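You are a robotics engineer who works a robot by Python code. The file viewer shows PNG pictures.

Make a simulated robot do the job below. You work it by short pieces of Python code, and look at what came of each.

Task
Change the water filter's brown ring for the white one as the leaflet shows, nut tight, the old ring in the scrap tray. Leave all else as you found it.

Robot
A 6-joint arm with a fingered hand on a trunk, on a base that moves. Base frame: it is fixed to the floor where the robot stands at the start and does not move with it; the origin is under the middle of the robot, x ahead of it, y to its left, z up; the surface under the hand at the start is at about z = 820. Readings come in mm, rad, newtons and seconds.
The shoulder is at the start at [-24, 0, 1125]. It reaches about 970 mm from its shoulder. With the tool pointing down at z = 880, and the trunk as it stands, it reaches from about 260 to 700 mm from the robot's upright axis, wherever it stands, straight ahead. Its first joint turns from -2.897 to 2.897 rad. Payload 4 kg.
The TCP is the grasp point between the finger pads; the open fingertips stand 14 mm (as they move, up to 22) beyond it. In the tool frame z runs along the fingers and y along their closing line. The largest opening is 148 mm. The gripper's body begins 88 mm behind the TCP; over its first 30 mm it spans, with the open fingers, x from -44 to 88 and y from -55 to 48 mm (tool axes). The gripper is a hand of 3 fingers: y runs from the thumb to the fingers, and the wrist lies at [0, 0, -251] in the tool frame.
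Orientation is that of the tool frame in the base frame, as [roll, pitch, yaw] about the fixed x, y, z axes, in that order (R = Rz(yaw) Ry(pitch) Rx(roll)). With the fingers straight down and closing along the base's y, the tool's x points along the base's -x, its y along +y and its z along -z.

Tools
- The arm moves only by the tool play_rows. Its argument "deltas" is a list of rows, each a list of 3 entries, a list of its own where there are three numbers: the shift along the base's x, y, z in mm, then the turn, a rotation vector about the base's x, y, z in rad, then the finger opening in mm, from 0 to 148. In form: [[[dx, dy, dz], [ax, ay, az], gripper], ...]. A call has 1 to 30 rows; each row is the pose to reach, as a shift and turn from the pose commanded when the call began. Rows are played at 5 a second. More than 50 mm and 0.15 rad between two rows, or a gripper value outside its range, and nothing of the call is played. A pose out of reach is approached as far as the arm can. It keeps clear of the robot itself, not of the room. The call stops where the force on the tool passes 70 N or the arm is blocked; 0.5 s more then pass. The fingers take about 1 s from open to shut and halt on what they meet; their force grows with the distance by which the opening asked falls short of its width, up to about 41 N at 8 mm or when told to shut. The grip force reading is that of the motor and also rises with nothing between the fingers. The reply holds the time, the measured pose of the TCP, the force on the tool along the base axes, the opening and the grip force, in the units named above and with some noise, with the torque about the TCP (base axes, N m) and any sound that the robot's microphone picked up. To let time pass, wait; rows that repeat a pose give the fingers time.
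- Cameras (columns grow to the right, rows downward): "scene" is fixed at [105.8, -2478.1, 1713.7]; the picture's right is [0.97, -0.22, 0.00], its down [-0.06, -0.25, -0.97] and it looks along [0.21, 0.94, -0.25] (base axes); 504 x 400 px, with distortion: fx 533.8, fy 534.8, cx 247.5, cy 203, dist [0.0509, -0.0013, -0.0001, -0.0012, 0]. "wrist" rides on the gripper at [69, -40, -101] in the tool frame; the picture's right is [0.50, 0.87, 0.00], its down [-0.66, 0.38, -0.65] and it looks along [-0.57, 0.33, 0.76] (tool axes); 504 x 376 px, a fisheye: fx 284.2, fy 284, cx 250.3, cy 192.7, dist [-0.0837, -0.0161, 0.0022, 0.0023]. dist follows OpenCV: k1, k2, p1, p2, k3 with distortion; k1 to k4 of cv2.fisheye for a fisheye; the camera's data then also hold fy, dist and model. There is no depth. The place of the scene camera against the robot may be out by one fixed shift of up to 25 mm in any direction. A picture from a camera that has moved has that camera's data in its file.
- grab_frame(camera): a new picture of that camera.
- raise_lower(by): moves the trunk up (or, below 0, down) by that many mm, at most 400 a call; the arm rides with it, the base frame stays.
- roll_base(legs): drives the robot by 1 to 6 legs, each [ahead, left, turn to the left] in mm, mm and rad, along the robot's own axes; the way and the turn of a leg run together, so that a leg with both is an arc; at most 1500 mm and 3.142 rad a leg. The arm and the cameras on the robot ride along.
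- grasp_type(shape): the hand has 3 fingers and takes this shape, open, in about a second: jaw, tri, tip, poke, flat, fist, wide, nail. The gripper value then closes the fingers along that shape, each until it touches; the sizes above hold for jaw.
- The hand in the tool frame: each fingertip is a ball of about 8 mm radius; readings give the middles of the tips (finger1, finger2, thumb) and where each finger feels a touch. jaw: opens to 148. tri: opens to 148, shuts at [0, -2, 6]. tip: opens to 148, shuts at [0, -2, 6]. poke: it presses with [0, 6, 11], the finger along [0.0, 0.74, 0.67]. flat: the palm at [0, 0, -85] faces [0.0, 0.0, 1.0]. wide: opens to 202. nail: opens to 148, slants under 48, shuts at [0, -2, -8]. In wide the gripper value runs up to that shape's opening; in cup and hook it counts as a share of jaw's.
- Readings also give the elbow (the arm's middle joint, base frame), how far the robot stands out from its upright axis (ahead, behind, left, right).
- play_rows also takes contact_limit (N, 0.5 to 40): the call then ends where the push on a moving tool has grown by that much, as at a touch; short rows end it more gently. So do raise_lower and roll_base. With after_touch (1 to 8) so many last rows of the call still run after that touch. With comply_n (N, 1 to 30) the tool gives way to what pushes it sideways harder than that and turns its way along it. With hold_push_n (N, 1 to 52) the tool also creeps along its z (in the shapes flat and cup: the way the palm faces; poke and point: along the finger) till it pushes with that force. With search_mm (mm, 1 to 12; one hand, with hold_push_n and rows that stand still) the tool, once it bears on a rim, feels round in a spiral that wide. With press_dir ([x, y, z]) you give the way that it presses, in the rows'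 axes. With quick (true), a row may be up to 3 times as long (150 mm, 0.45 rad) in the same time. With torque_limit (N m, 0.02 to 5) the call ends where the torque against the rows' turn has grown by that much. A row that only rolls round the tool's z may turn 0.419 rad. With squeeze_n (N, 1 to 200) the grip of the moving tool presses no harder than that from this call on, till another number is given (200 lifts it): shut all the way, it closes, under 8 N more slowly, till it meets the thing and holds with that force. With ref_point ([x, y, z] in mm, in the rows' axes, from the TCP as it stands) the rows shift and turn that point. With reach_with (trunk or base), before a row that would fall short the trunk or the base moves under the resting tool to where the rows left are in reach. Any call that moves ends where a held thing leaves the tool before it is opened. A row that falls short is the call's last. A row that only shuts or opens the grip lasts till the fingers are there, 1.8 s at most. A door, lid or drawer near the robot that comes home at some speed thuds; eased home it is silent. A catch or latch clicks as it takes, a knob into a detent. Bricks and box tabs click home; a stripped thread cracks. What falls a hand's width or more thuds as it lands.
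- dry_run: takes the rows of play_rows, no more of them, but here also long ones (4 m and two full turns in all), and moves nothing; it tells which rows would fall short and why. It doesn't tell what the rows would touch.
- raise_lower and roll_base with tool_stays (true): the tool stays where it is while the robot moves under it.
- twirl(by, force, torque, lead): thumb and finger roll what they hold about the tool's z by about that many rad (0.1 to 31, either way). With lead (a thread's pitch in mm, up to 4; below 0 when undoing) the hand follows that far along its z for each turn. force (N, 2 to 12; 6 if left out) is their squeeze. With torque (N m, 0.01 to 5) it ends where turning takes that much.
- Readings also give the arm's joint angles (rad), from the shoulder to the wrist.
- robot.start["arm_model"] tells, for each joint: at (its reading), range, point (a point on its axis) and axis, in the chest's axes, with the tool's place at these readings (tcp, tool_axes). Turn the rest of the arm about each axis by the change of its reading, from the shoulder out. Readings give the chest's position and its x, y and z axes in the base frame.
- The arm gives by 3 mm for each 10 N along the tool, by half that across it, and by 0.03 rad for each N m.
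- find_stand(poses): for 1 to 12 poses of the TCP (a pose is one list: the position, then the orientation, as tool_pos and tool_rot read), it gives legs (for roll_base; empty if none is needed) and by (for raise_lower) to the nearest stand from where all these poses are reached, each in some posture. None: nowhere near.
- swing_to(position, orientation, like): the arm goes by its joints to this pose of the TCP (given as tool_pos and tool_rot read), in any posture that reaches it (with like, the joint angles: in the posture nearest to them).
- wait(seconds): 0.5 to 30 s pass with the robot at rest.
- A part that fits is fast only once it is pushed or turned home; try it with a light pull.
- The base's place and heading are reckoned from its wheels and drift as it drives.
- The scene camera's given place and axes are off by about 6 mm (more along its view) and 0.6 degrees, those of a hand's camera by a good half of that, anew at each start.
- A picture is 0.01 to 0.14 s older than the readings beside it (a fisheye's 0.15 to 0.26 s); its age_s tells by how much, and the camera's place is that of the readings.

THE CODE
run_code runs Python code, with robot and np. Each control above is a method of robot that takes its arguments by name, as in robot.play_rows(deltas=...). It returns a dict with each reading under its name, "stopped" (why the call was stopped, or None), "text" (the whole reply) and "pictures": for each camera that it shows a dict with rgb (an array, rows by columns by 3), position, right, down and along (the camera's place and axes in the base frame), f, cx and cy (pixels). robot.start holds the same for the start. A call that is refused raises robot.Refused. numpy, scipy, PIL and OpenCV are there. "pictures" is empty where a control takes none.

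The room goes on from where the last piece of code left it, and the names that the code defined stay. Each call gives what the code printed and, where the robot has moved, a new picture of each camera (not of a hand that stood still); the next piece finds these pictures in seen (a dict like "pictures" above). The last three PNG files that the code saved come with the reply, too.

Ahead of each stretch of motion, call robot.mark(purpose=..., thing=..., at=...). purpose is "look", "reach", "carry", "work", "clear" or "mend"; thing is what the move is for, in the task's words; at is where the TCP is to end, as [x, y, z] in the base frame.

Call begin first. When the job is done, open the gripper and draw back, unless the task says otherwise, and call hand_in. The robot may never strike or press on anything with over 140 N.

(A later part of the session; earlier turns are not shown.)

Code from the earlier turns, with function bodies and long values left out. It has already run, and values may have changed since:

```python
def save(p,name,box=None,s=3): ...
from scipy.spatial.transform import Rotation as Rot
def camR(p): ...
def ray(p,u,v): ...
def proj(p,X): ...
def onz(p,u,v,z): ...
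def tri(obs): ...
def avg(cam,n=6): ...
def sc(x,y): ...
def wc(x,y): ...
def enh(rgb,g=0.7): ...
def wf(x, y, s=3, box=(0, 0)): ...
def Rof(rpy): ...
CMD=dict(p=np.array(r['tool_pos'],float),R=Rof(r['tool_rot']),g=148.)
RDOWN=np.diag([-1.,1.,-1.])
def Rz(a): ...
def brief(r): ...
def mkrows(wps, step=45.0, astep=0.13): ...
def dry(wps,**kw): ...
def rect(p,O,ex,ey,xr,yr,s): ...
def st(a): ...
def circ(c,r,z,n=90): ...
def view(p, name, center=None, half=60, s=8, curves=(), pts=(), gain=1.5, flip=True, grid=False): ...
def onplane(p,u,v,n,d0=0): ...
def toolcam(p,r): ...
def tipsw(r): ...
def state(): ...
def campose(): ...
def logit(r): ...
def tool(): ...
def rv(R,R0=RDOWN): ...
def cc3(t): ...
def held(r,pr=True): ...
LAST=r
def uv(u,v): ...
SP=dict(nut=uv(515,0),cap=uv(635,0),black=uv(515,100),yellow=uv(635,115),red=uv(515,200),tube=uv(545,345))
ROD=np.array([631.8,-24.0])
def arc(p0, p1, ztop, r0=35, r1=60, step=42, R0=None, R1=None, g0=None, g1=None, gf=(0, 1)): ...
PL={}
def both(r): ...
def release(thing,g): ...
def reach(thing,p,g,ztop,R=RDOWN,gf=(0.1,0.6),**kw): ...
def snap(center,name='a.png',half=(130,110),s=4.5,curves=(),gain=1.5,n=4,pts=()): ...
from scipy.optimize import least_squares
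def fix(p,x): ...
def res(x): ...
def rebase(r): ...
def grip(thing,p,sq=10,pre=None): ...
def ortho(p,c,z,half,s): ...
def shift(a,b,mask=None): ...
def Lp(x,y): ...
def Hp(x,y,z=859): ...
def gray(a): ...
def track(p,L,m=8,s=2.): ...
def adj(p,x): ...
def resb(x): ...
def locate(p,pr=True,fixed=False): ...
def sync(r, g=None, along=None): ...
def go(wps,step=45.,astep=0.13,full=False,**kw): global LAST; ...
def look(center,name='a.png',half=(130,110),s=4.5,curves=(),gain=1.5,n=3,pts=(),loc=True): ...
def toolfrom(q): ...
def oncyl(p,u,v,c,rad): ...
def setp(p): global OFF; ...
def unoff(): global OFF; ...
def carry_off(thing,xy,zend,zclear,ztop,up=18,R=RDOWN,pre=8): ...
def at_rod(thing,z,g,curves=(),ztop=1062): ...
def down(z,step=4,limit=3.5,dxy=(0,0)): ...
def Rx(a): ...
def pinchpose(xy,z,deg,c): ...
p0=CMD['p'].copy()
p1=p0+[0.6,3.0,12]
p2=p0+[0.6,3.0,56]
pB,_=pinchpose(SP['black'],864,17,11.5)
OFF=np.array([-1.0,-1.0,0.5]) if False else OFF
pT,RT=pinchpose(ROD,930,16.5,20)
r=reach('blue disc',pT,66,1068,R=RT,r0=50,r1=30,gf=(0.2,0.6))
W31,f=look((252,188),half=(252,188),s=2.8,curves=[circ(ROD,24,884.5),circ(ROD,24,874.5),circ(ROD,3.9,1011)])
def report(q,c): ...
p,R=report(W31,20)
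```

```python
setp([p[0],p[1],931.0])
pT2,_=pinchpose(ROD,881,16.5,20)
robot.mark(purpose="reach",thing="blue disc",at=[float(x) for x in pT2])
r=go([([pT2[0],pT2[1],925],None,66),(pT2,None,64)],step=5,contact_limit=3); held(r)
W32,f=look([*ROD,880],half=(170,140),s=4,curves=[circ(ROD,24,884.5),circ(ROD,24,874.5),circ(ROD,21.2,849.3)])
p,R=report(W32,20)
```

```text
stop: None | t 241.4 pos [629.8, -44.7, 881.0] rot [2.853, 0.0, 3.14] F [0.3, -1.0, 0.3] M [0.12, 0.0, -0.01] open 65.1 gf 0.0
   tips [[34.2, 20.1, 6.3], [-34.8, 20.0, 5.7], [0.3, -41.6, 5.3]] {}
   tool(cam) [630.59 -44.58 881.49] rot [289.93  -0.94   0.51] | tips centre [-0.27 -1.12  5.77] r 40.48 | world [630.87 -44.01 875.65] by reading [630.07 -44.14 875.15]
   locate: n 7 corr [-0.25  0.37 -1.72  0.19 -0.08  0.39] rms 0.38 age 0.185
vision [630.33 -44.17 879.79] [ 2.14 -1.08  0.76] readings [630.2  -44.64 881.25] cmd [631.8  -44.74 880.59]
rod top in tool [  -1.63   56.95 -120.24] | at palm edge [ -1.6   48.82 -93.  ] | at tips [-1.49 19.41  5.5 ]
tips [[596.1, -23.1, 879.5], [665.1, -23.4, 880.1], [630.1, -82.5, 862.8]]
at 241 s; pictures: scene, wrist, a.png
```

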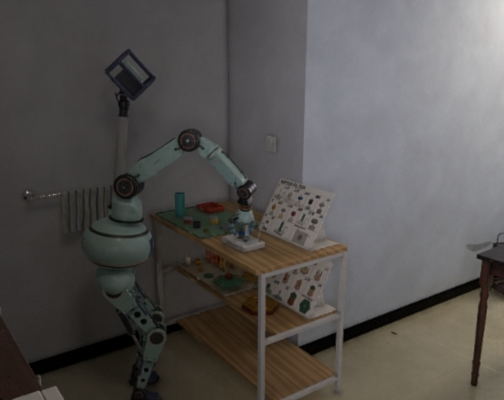

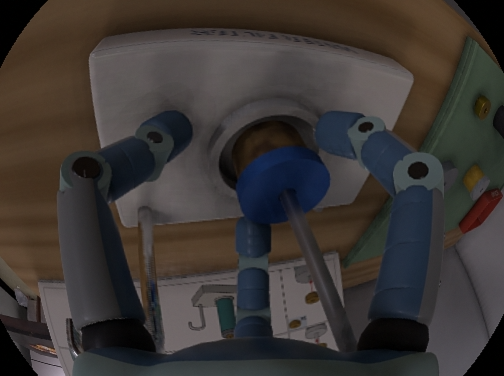

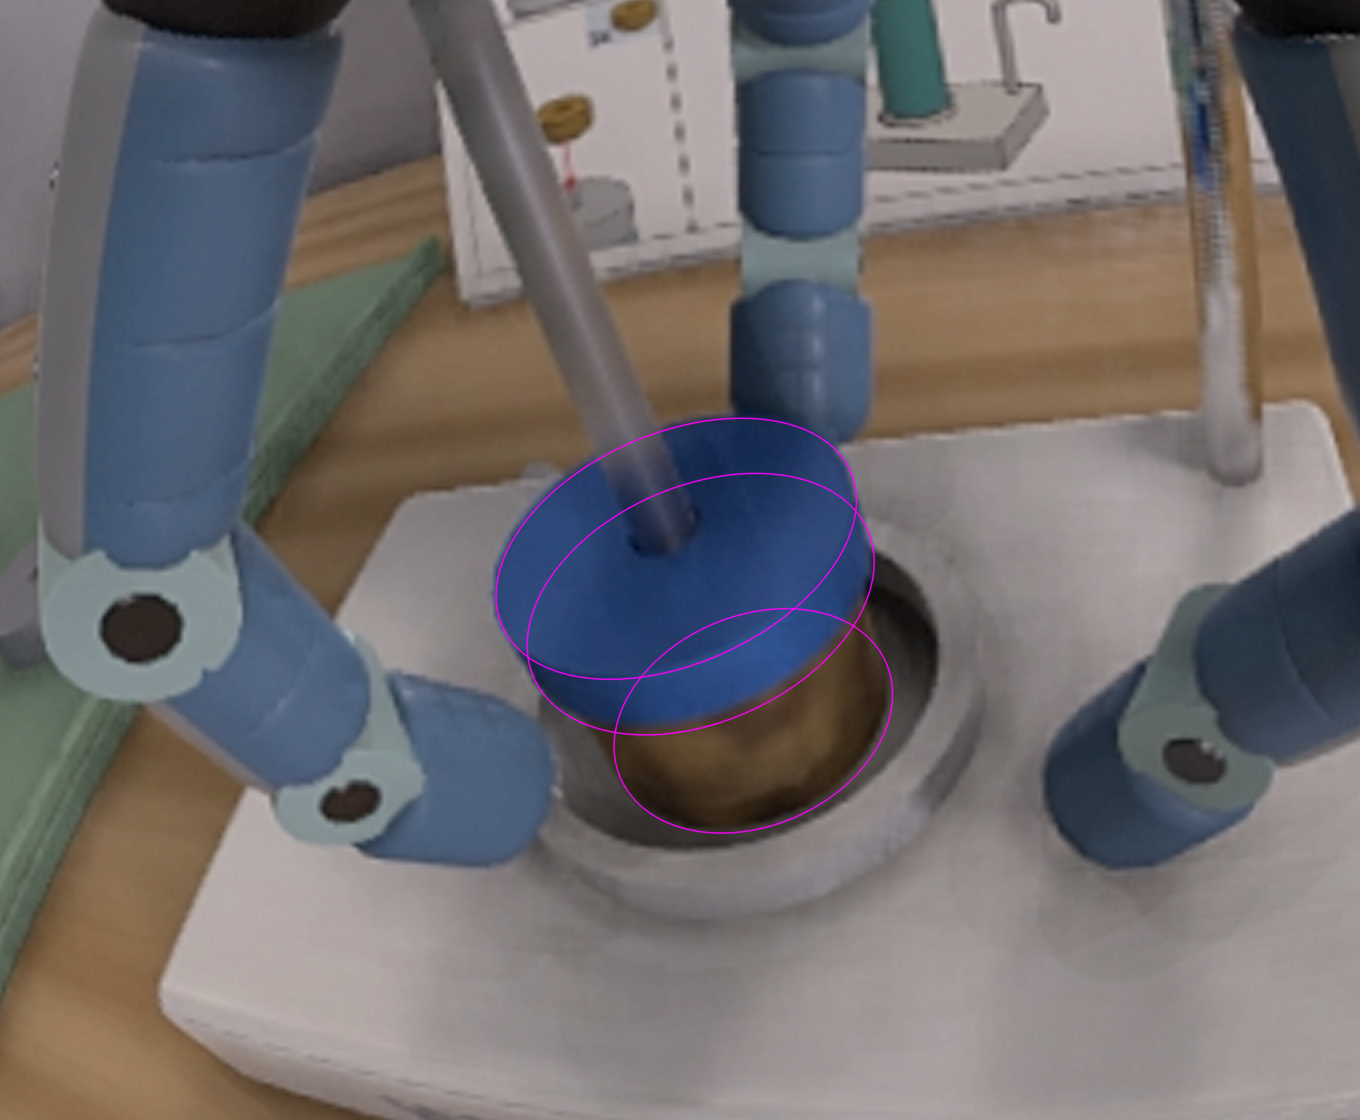

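```python
r=go([(CMD['p']+[1.3,-0.3,0.3],None,58),(None,None,40)],squeeze_n=5); held(r)
W33,f=look([*ROD,880],half=(170,140),s=4,curves=[circ(ROD,24,885)])
p,R=report(W33,20)
```

```text
stop: None | t 246.7 pos [631.3, -44.1, 881.0] rot [2.853, 0.002, 3.14] F [-0.1, 0.4, 1.0] M [0.18, -0.02, -0.01] open 49.5 gf 5.8
   tips [[28.6, 15.5, 4.3], [-29.1, 14.6, 5.8], [-0.3, -28.9, 5.3]] {'touch': [[23.2, 17.8, 6.5], [-23.6, 17.2, 5.6], None]}
   tool(cam) [631.59 -45.21 882.05] rot [289.81  -0.69  -0.09] | tips centre [-0.05  2.55  5.13] r 31.45 | world [631.65 -41.3  877.85] by reading [631.37 -40.2  876.8 ]
   locate: n 6 corr [-0.04  0.72 -1.76 -0.07 -1.47  1.09] rms 0.35 age 0.178
vision [631.61 -44.42 880.28] [ 1.76 -2.13  0.9 ] readings [631.45 -44.65 881.52] cmd [633.1  -45.04 880.89]
rod top in tool [  -0.49   57.   -119.72] | at palm edge [ -0.43  49.03 -93.  ] | at tips [-0.21 19.67  5.5 ]
tips [[603.0, -28.4, 880.5], [660.7, -28.7, 879.0], [632.0, -70.6, 866.9]]
at 249 s; pictures: scene, wrist, a.png
```

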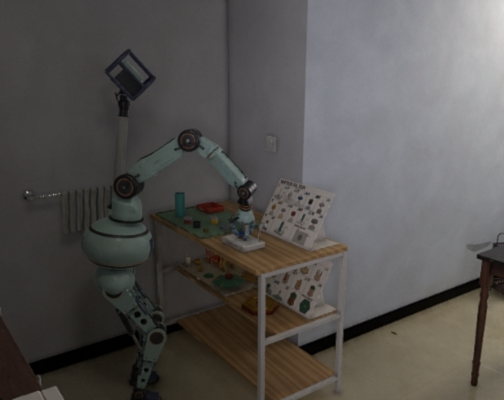

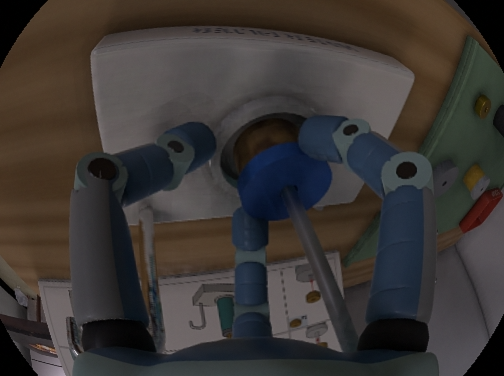

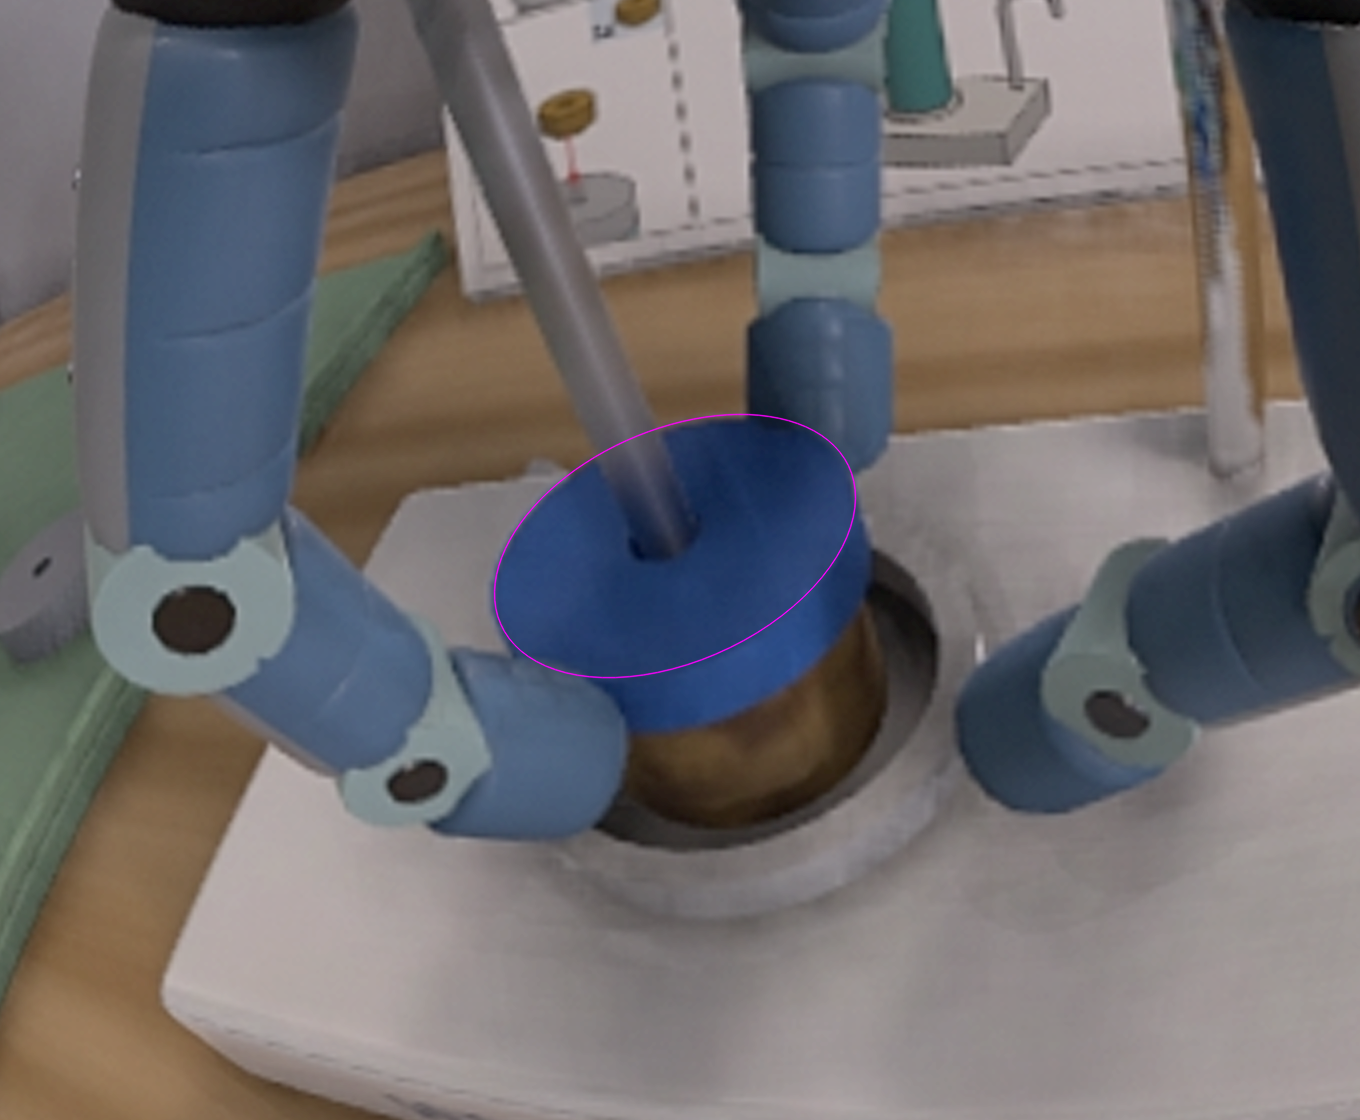

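```python
setp([631.6,-44.5,880.6])
robot.mark(purpose="carry",thing="blue disc",at=[*map(float,PL['black']),871])
pa,Ra=pinchpose(ROD,885,16.5,19.8); pb_,Rb_=pinchpose(ROD,926,16.5,19.8); pc,Rc=pinchpose(ROD,984,6.5,16.5)
r=go([(pa,Ra,None),(pb_,Rb_,None,14),(pc,Rc,None,13),(pc+[0,0,2],Rc,None)]); held(r)
W34,f=look(CMD['p'],half=(150,130),s=4)
p,R=report(W34,17)
```

```text
stop: None | t 251.7 pos [632.2, -40.9, 991.9] rot [3.028, 0.001, 3.139] F [-0.5, -1.9, -0.9] M [-0.02, -0.03, 0.02] open 48.3 gf 5.0
   tips [[29.0, 13.3, 5.6], [-29.0, 12.6, 4.0], [-0.3, -28.9, 5.3]] {'touch': [[23.6, 15.5, 5.2], [-23.0, 14.1, 6.4], None]}
   tool(cam) [632.64 -40.7  992.02] rot [113.71  -1.12  -2.51] | tips centre [0.13 2.07 4.97] r 30.98 | world [632.52 -38.08 987.32] by reading [632.08 -38.28 987.2 ]
   locate: n 18 corr [ 0.02 -0.18 -2.02 -0.68 -2.01 -0.7 ] rms 0.24 age 0.181
vision [632.87 -40.95 990.02] [ 0.02 -2.75 -3.16] readings [632.41 -40.77 991.92] cmd [631.8  -41.02 989.6 ]
rod top in tool [  1.07  19.24 -19.23] | at palm edge [  0.86  27.65 -93.  ] | at tips [ 1.13 16.43  5.5 ]
tips [[603.9, -27.0, 985.9], [661.9, -28.1, 987.5], [633.1, -69.1, 981.5]]
at 254 s; pictures: scene, wrist, a.png
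```

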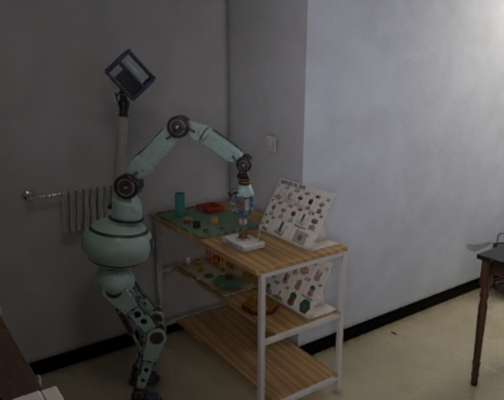

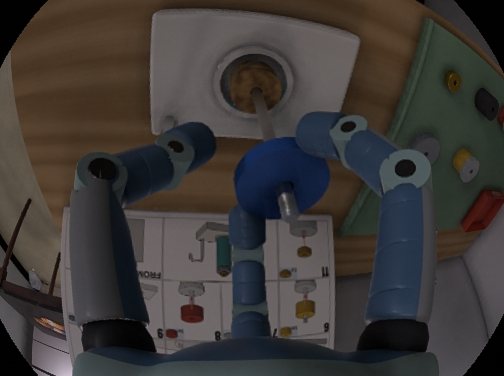

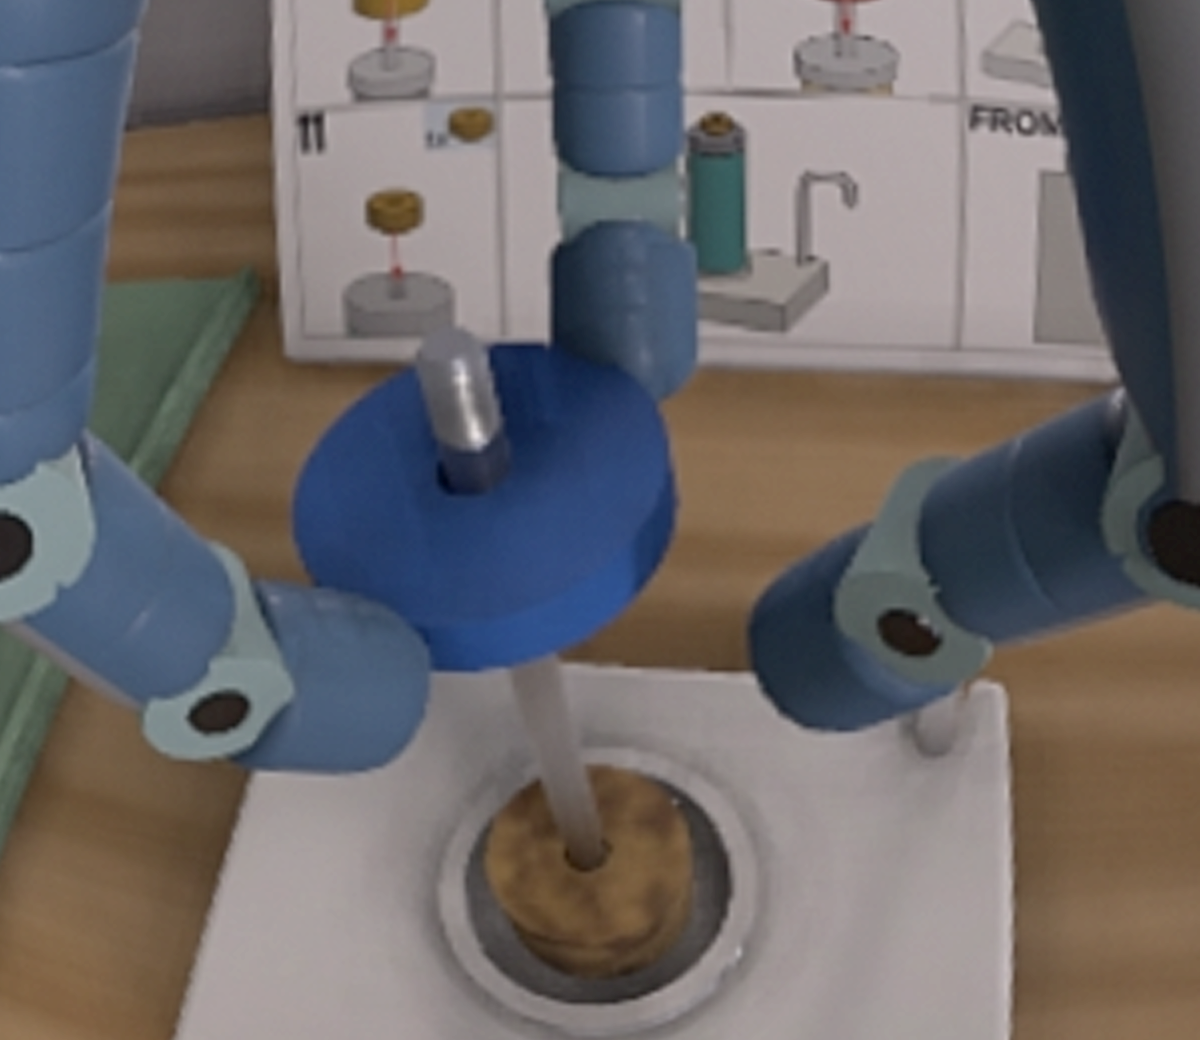

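```python
def fitcirc(p,uvs,rad,c0,extra=None,freer=False):
    rays=[ray(p,*q) for q in uvs]
    def res(x):
        n=Rot.from_rotvec([x[3],x[4],0]).as_matrix()[:,2]; out=[]
        for o,d in rays:
            P=o+d*((x[:3]-o)@n)/(d@n); out.append(np.linalg.norm(P-x[:3])-rad)
        if extra is not None:
            o,d=ray(p,*extra); out+=list(np.cross(x[:3]-o,d)*2)
        return out
    s=least_squares(res,[*c0,0,0]); return s.x[:3],np.degrees(s.x[3:]),np.std(s.fun)
f=view(W34,'a.png',[*ROD,990],(60,50),10,gain=2.2,curves=[circ(ROD,24,991)])
```

```text
at 254 s; pictures: a.png
```

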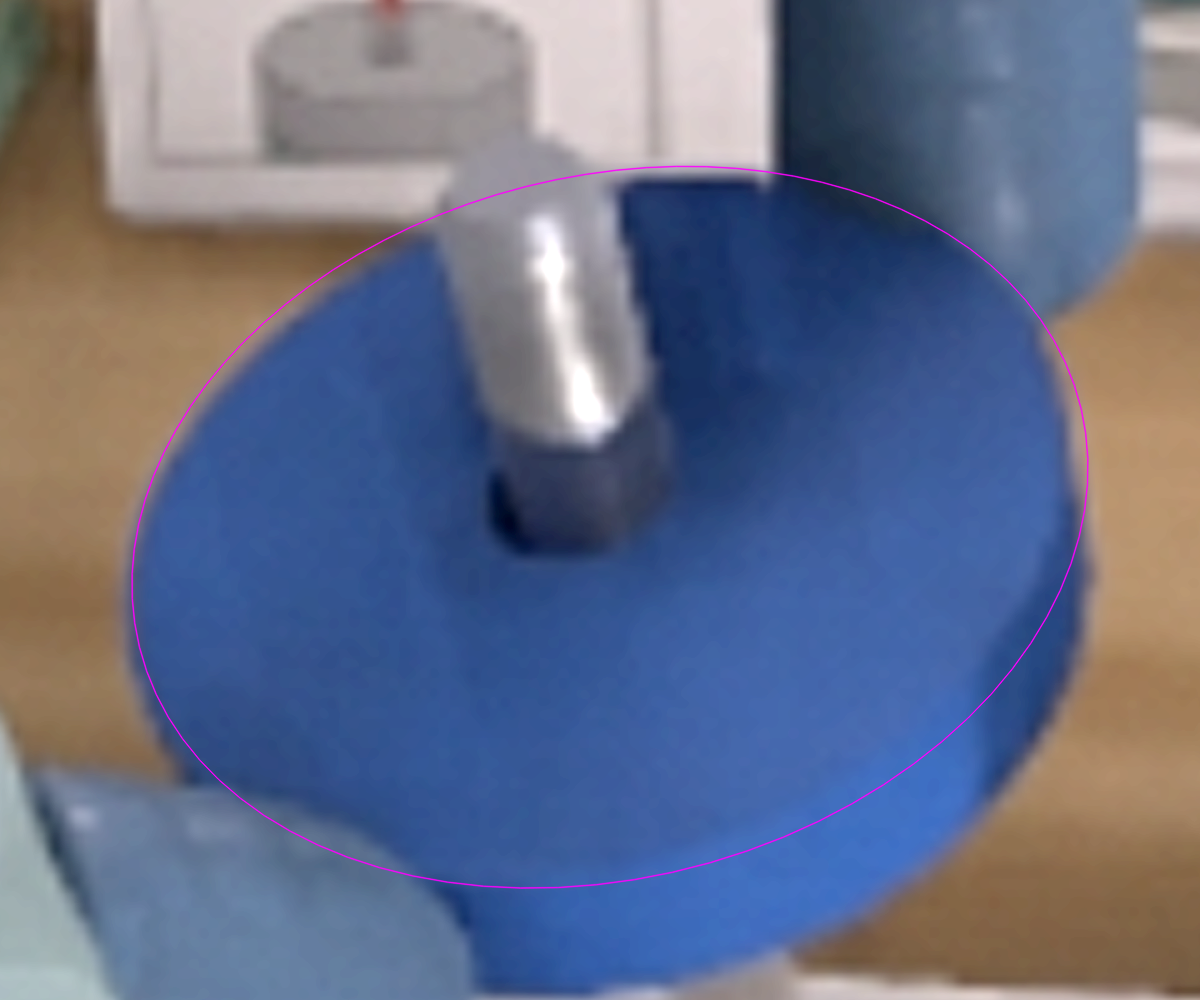

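```python
pts=[(128,600),(172,465),(272,330),(420,236),(640,181),(780,187),(950,247),(1038,335),(1064,470),(1020,620),(920,722),(780,810),(600,868),(450,878),(188,778)]
print(fitcirc(W34,[f(*q) for q in pts],24,[*ROD,991]))
```

```text
(array([631.77, -22.94, 990.29]), array([-3.2 ,  0.08]), np.float64(0.23956102729475762))
at 254 s; pictures: none, as the robot has not moved
```

```python
pc,Rc=pinchpose(ROD,987,7.5,13.5)
r=go([(pc,Rc,30),(None,None,0)],squeeze_n=14); held(r)
W35,f=look(CMD['p'],'b.png',half=(150,130),s=4)
p,R=report(W35,17)
f=view(W35,'a.png',[*ROD,990],(60,50),10,gain=2.2,curves=[circ(ROD,24,992)])
```

```text
stop: None | t 261.3 pos [633.6, -38.9, 992.2] rot [3.014, 0.004, 3.137] F [-0.3, -0.1, 0.6] M [-0.04, 0.01, 0.01] open 43.7 gf 14.2
   tips [[29.5, 9.0, 3.9], [-28.6, 9.2, 4.3], [-0.2, -19.5, 0.3]] {'touch': [[23.3, 10.1, 5.4], [-22.7, 9.8, 5.6], None]}
   tool(cam) [632.66 -37.88 991.66] rot [128.02  -3.79  -1.19] | tips centre [0.45 9.55 2.83] r 29.05 | world [632.22 -28.05 990.07] by reading [633.2  -29.07 990.6 ]
   locate: n 16 corr [ 0.12 -0.2  -0.22 -1.29 -1.83 -1.51] rms 0.21 age 0.192
vision [633.04 -38.31 991.5 ] [-4.17 -5.53 -2.95] readings [633.13 -38.39 991.93] cmd [631.8  -38.1  990.69]
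rod top in tool [  1.18  16.69 -17.84] | at palm edge [  0.76  26.27 -93.  ] | at tips [ 1.31 13.72  5.5 ]
tips [[603.6, -28.8, 988.6], [661.7, -28.7, 988.6], [633.2, -57.6, 988.7]]
at 264 s; pictures: scene, wrist, b.png, a.png
```

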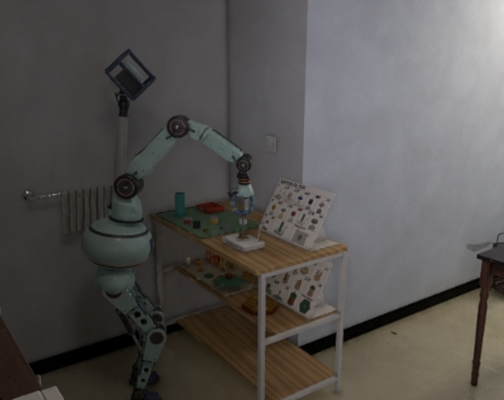

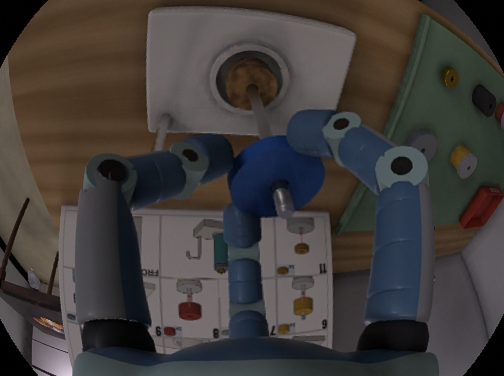

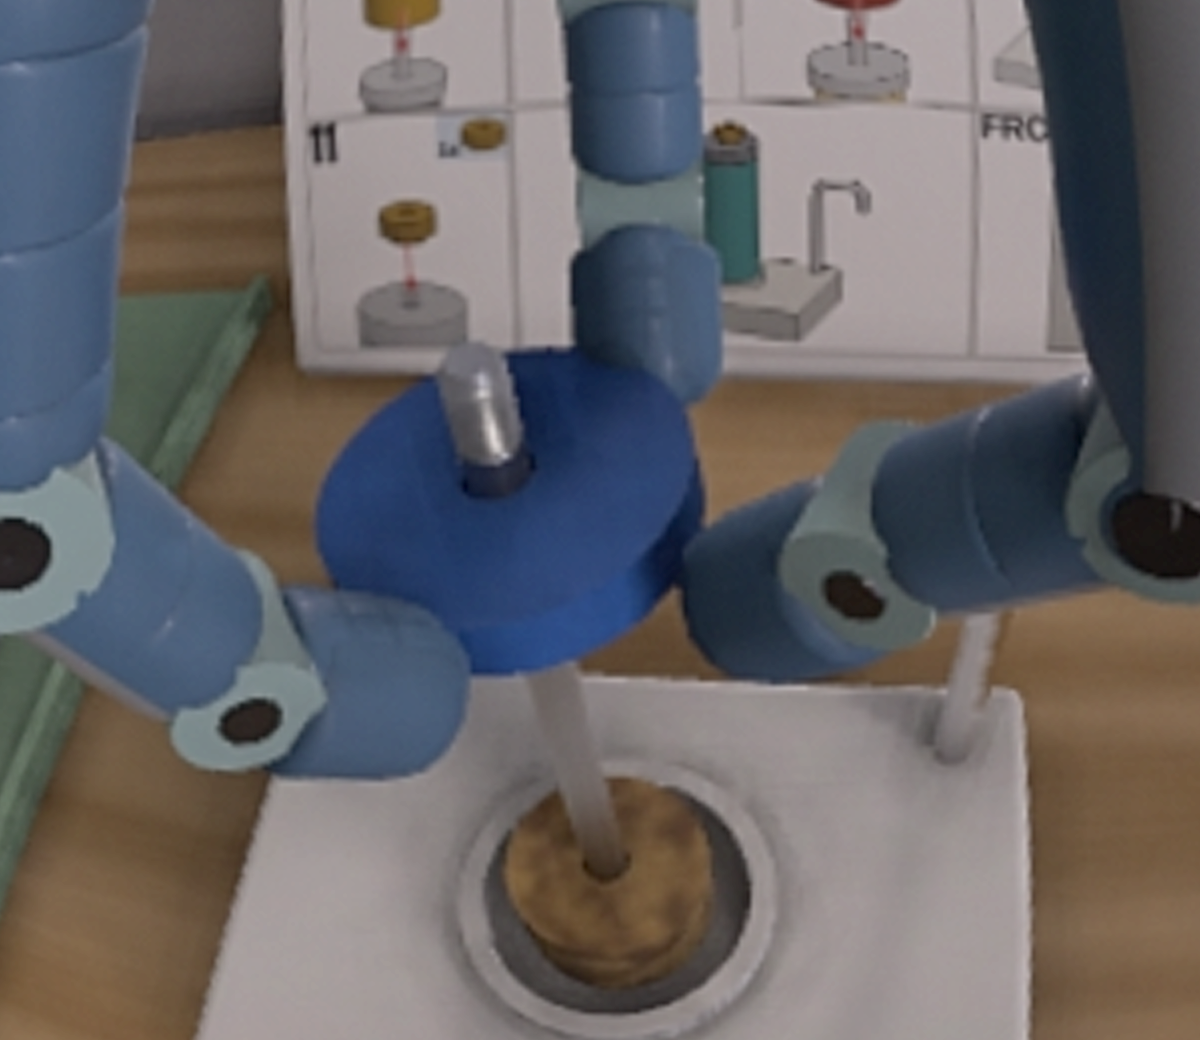

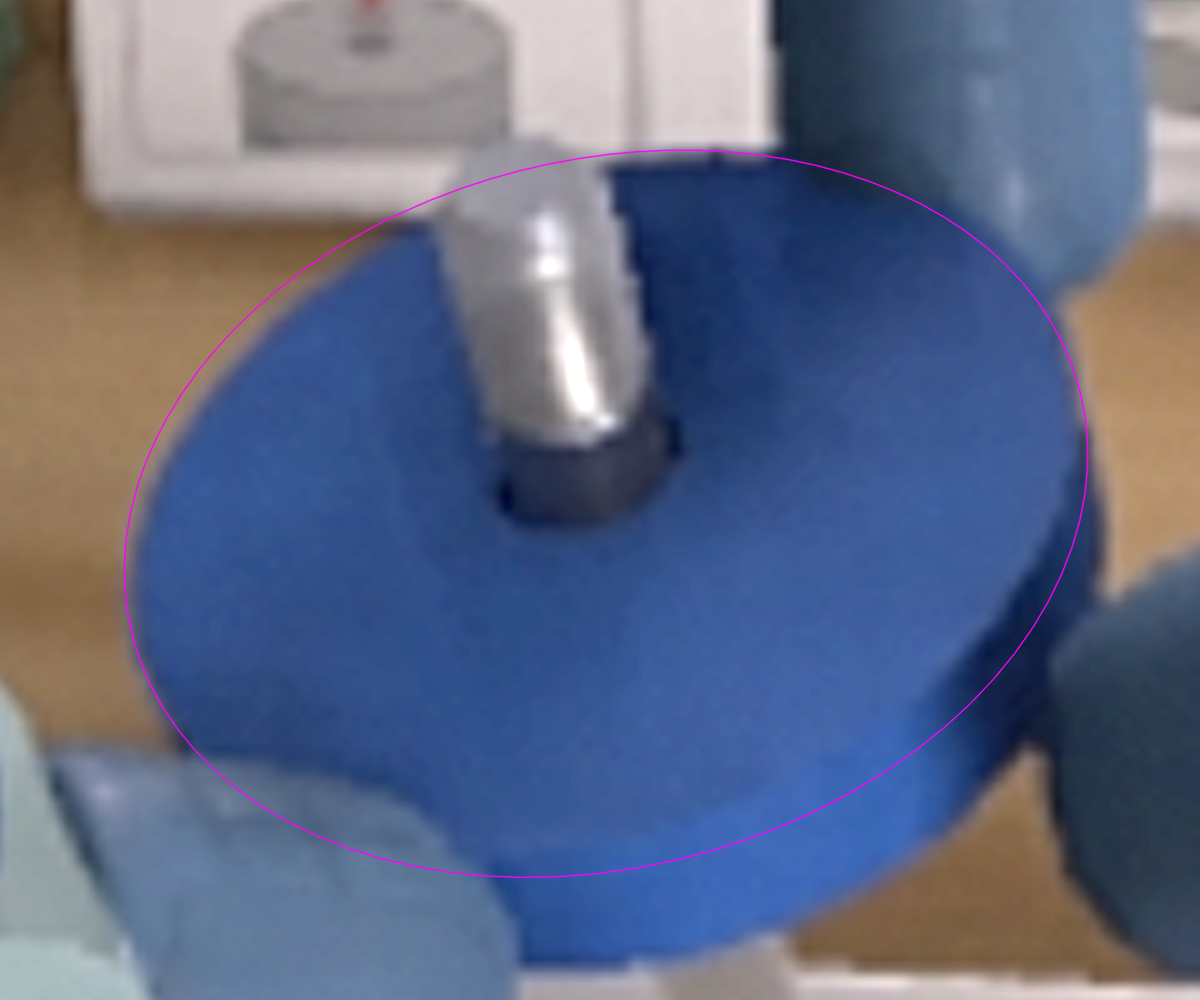

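```python
r=go([(CMD['p']+[-0.5,1.2,0],None,0),(None,None,0)],squeeze_n=21); held(r)
W36,f=look(CMD['p'],'b.png',half=(150,130),s=4)
p,R=report(W36,17)
f=view(W36,'a.png',[*ROD,990],(60,50),10,gain=2.2,curves=[circ(ROD,24,992)])
```

```text
stop: None | t 266.2 pos [632.3, -37.8, 992.7] rot [3.014, 0.004, 3.137] F [-0.2, 0.0, 0.0] M [0.02, -0.03, 0.03] open 42.7 gf 20.6
   tips [[28.3, 6.6, 3.5], [-27.5, 6.3, 3.4], [-0.2, -16.2, 0.0]] {'touch': [[22.9, 9.4, 3.9], [-23.4, 9.3, 4.3], [1.1, -10.6, 2.0]]}
   tool(cam) [632.4  -38.28 992.26] rot [126.76  -3.23  -1.23] | tips centre [ 0.37 12.3   2.3 ] r 28.51 | world [632.05 -25.79 991.54] by reading [631.99 -25.3  991.98]
   locate: n 16 corr [-0.3   1.1  -0.8  -0.33 -2.01 -1.34] rms 0.09 age 0.202
vision [632.36 -37.31 991.59] [-4.46 -5.15 -2.78] readings [632.35 -38.04 992.48] cmd [631.3  -36.9  990.69]
rod top in tool [  0.5   15.69 -17.88] | at palm edge [  0.11  25.24 -93.  ] | at tips [ 0.62 12.72  5.5 ]
tips [[604.1, -30.2, 988.8], [659.9, -30.7, 989.2], [632.5, -53.4, 989.5]]
at 266 s; pictures: scene, wrist, b.png, a.png
```

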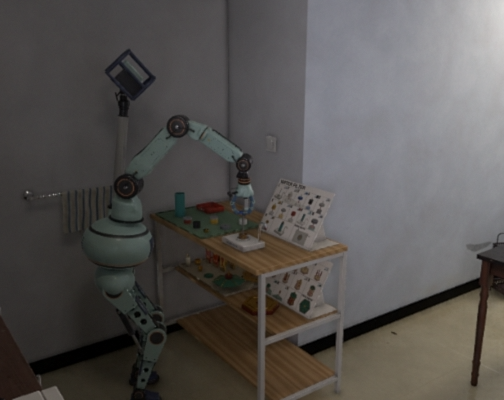

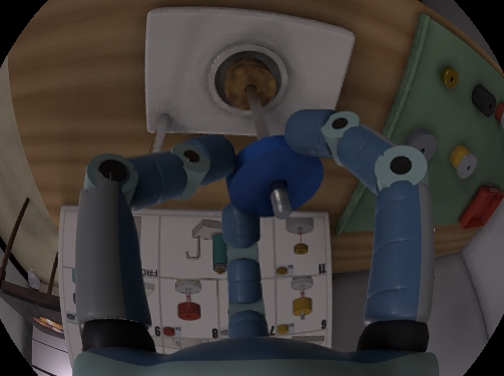

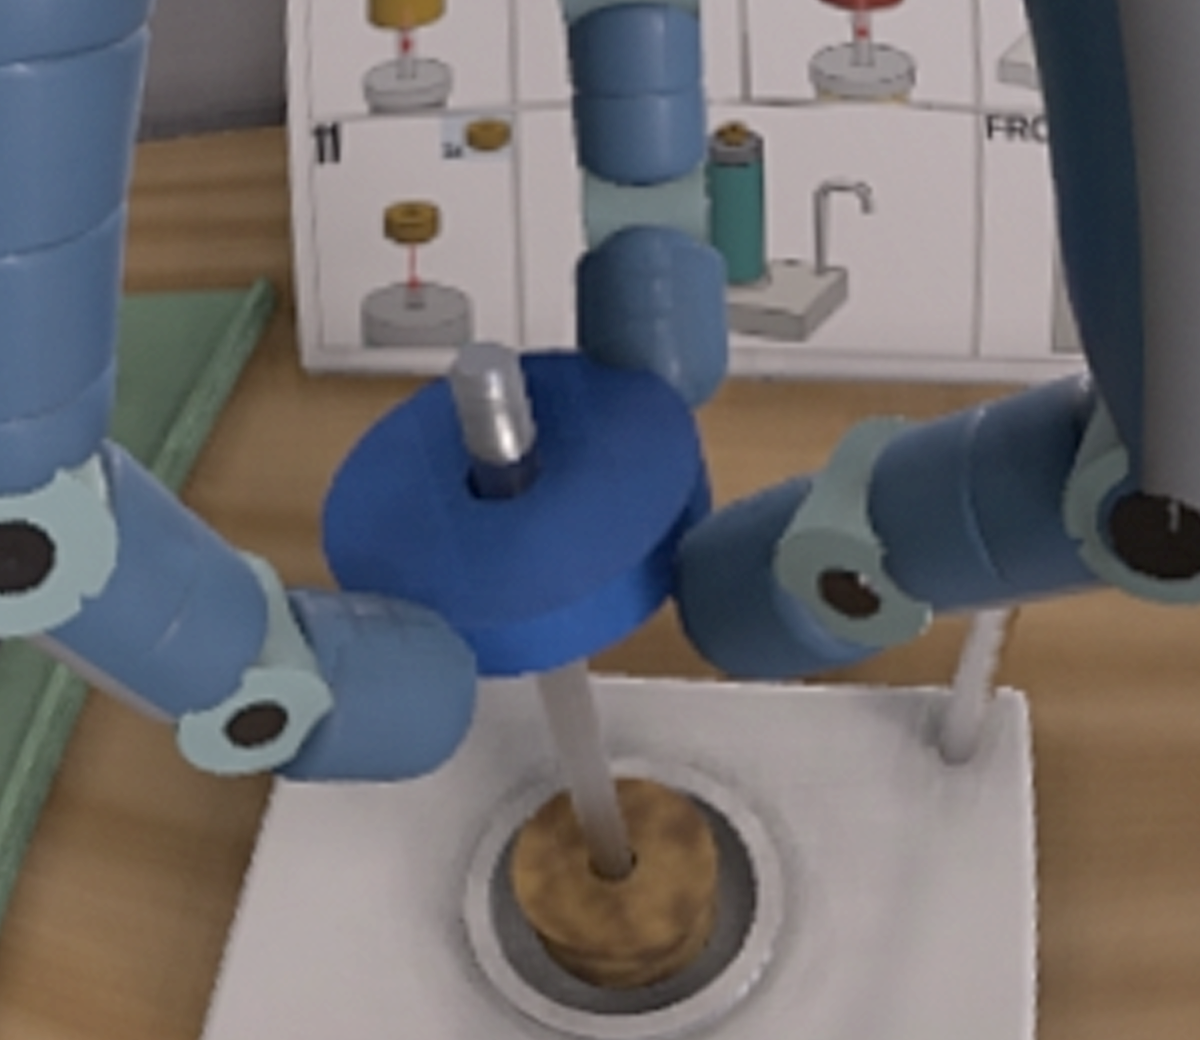

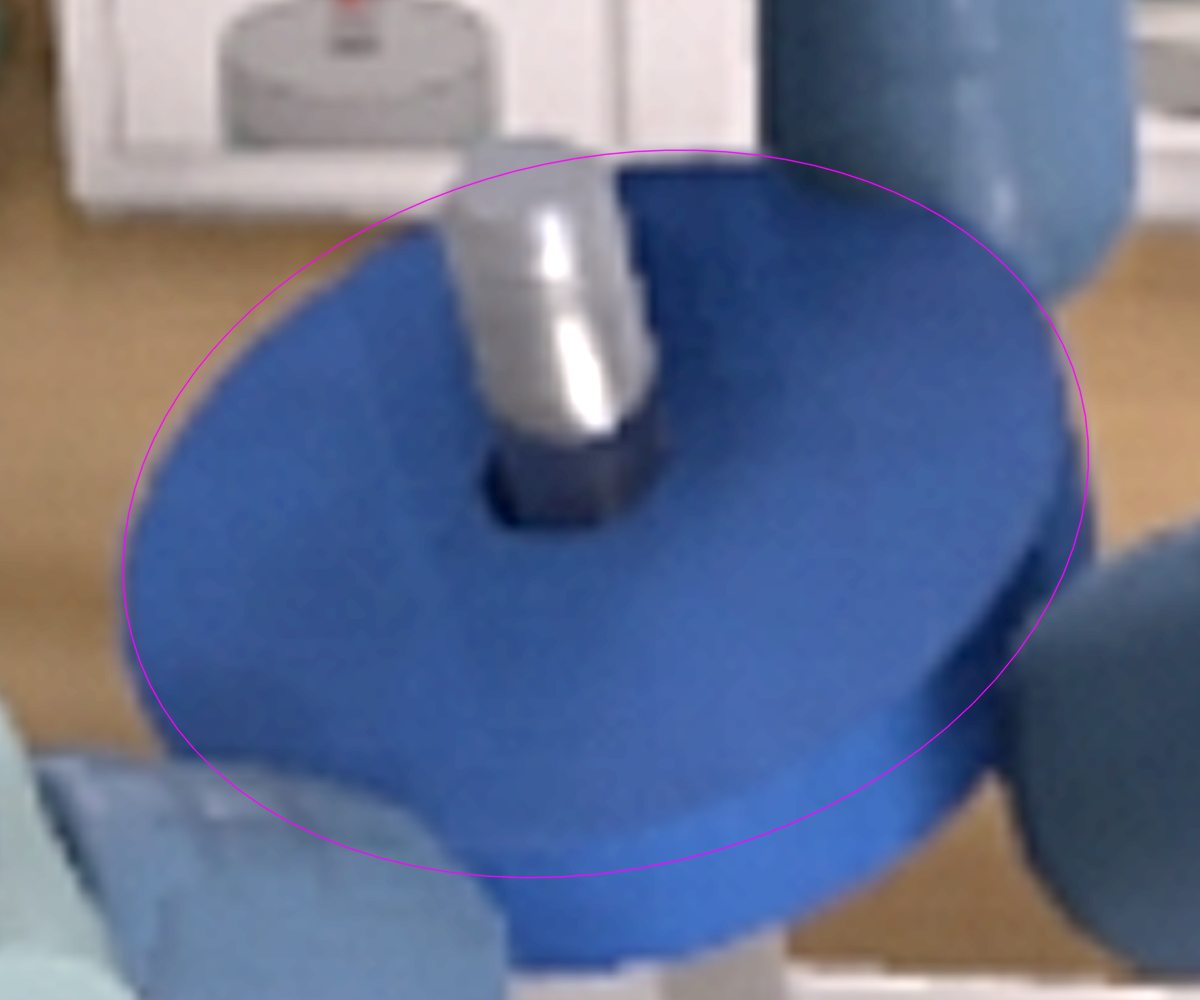

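```python
pts=[(118,600),(165,460),(270,325),(420,226),(640,168),(780,168),(940,222),(1040,320),(1066,440),(1020,580),(920,690),(780,780),(600,838),(450,848),(175,755)]
cD,tD,e=fitcirc(W36,[f(*q) for q in pts],24,[*ROD,991]); print(cD,tD,e)
cT=R.T@(cD-p); print('top centre in tool',cT)
deg=7.25-tD[0]; deg=float(np.clip(deg,10,15)); RD=Rx(np.radians(deg))@RDOWN
setp([632.35,-37.5,992.0])
pa=np.array([ROD[0],ROD[1],1002])-RD@cT; pb_=pa+[0,0,36]
pe=np.array([*PL['black'],860.5+9.5+9])-RD@cT
w=[(pa,RD,None,6),(pb_,None,None,12)]
unoffv=OFF.copy()
w+=arc(pb_,pe+OFF,1062,r0=22,R0=RD,R1=RD)
r=go(w); held(r); unoff()
W37,f=look((252,170),half=(150,130),s=4,loc=False,curves=[circ(PL['black'],21.2,828)],gain=2)
pb,Rb=both(r); print('disc top at',pb+Rb@cT,PL['black'])
```

```text
[631.88 -22.93 991.66] [-5.64  0.78] 0.233788878471492
top centre in tool [ 0.52 14.27  1.74]
stop: None | t 270.7 pos [441.8, 269.1, 875.1] rot [2.921, 0.0, 3.14] F [-1.4, -0.8, 0.0] M [0.01, 0.0, 0.01] open 41.8 gf 21.1
   tips [[26.6, 7.2, 4.3], [-26.8, 7.3, 4.0], [-0.2, -16.2, 0.0]] {'touch': [[23.6, 8.9, 4.2], [-22.1, 8.6, 4.6], [-0.5, -9.0, 2.0]]}
   tool(cam) [442.78 268.2  876.25] rot [222.16   1.26  -1.93] | tips centre [-0.09 10.73  2.77] r 26.93 | world [442.9  279.27 875.91] by reading [441.91 280.17 874.75]
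disc top at [441.8  282.95 877.11] [443.09 281.99]
at 271 s; pictures: scene, wrist, a.png
```

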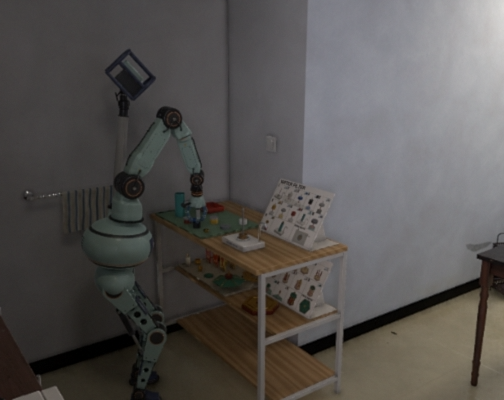

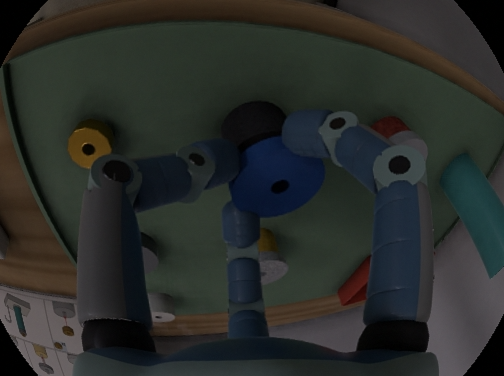

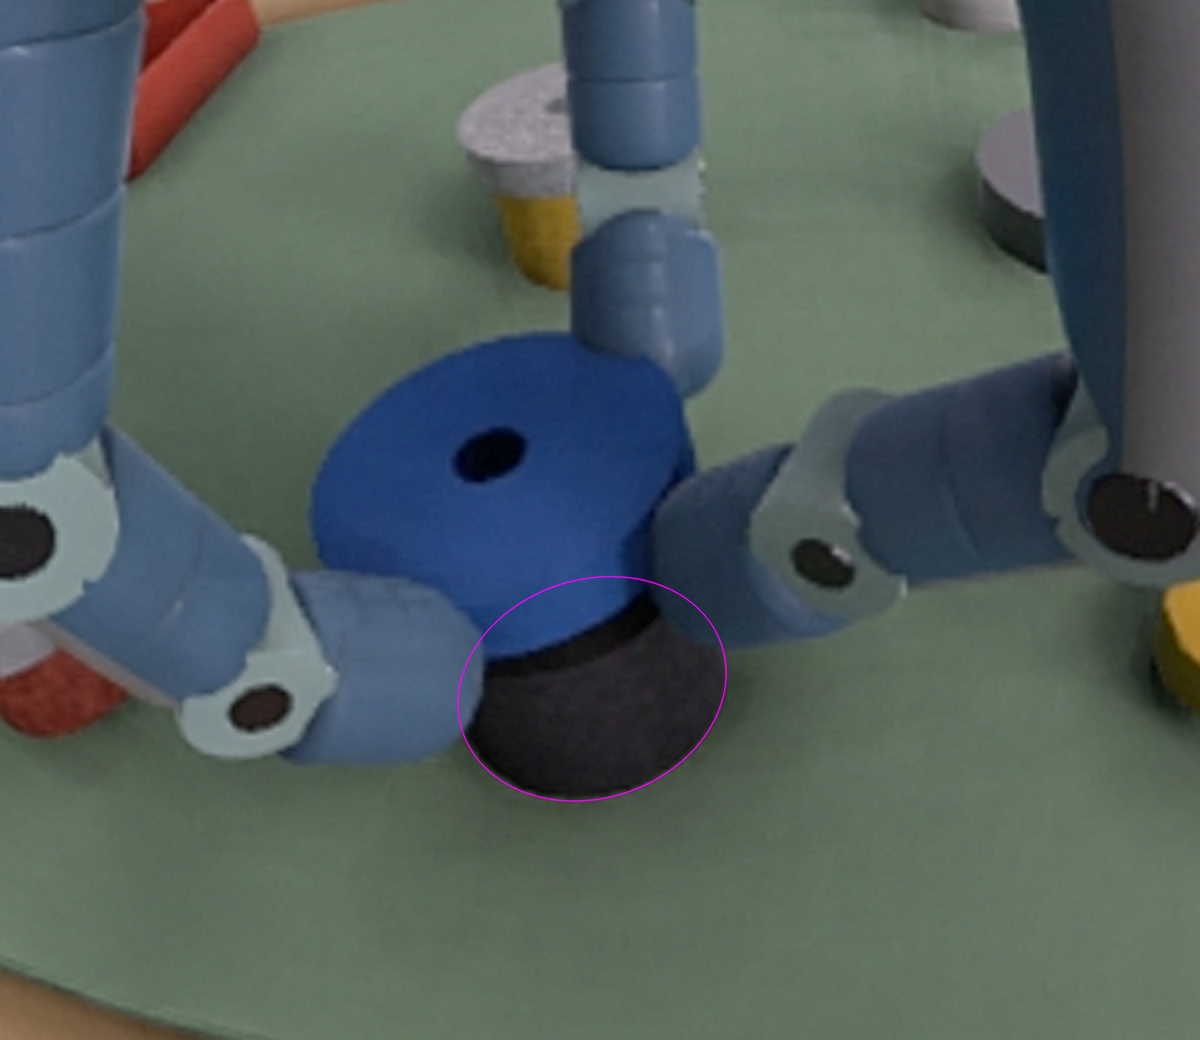

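```python
r=down(CMD['p'][2]-14,dxy=(1.2,-3.5))
if r['stopped']:
    r=release('blue disc',68); print(tipsw(r))
    Wbl,f=look((252,170),half=(150,130),s=4,loc=False,curves=[circ(PL['black'],24,870),circ(PL['black'],21.2,828)],gain=2)
```

```text
stop: stopped in row 4: the force on the tool changed by as much as was asked; the commanded pose now lies on the row's line, as far along as the tool got | t 272.1 pos [443.0, 264.4, 867.0] rot [2.918, 0.0, 3.136] F [0.2, -0.3, 1.0] M [0.04, 0.03, 0.0] open 41.9 gf 20.9
   tips [[26.9, 7.5, 4.3], [-27.0, 6.6, 4.3], [-0.4, -15.2, 0.1]] {'touch': [[22.7, 9.4, 3.8], [-22.1, 9.2, 4.0], [-0.2, -9.3, 1.4]]}
   tool(cam) [443.77 265.25 867.85] rot [224.97   1.96  -3.32] | tips centre [-0.14 12.25  2.9 ] r 27.45 | world [443.94 277.84 867.75] by reading [443.21 276.99 866.89]
stop: None | t 273.4 pos [443.1, 264.5, 866.7] rot [2.919, 0.001, 3.137] F [0.5, 0.5, 0.5] M [-0.02, 0.03, -0.02] open 68.3 gf 0.1
   tips [[36.9, 21.2, 6.1], [-37.1, 21.5, 5.1], [0.3, -40.8, 6.1]] {'mean force': [-0.17, -0.01, 0.46]}
[[406.3  286.69 865.39]
 [480.3  286.42 866.51]
 [442.64 226.05 851.74]]
at 273 s; pictures: scene, wrist, a.png
```

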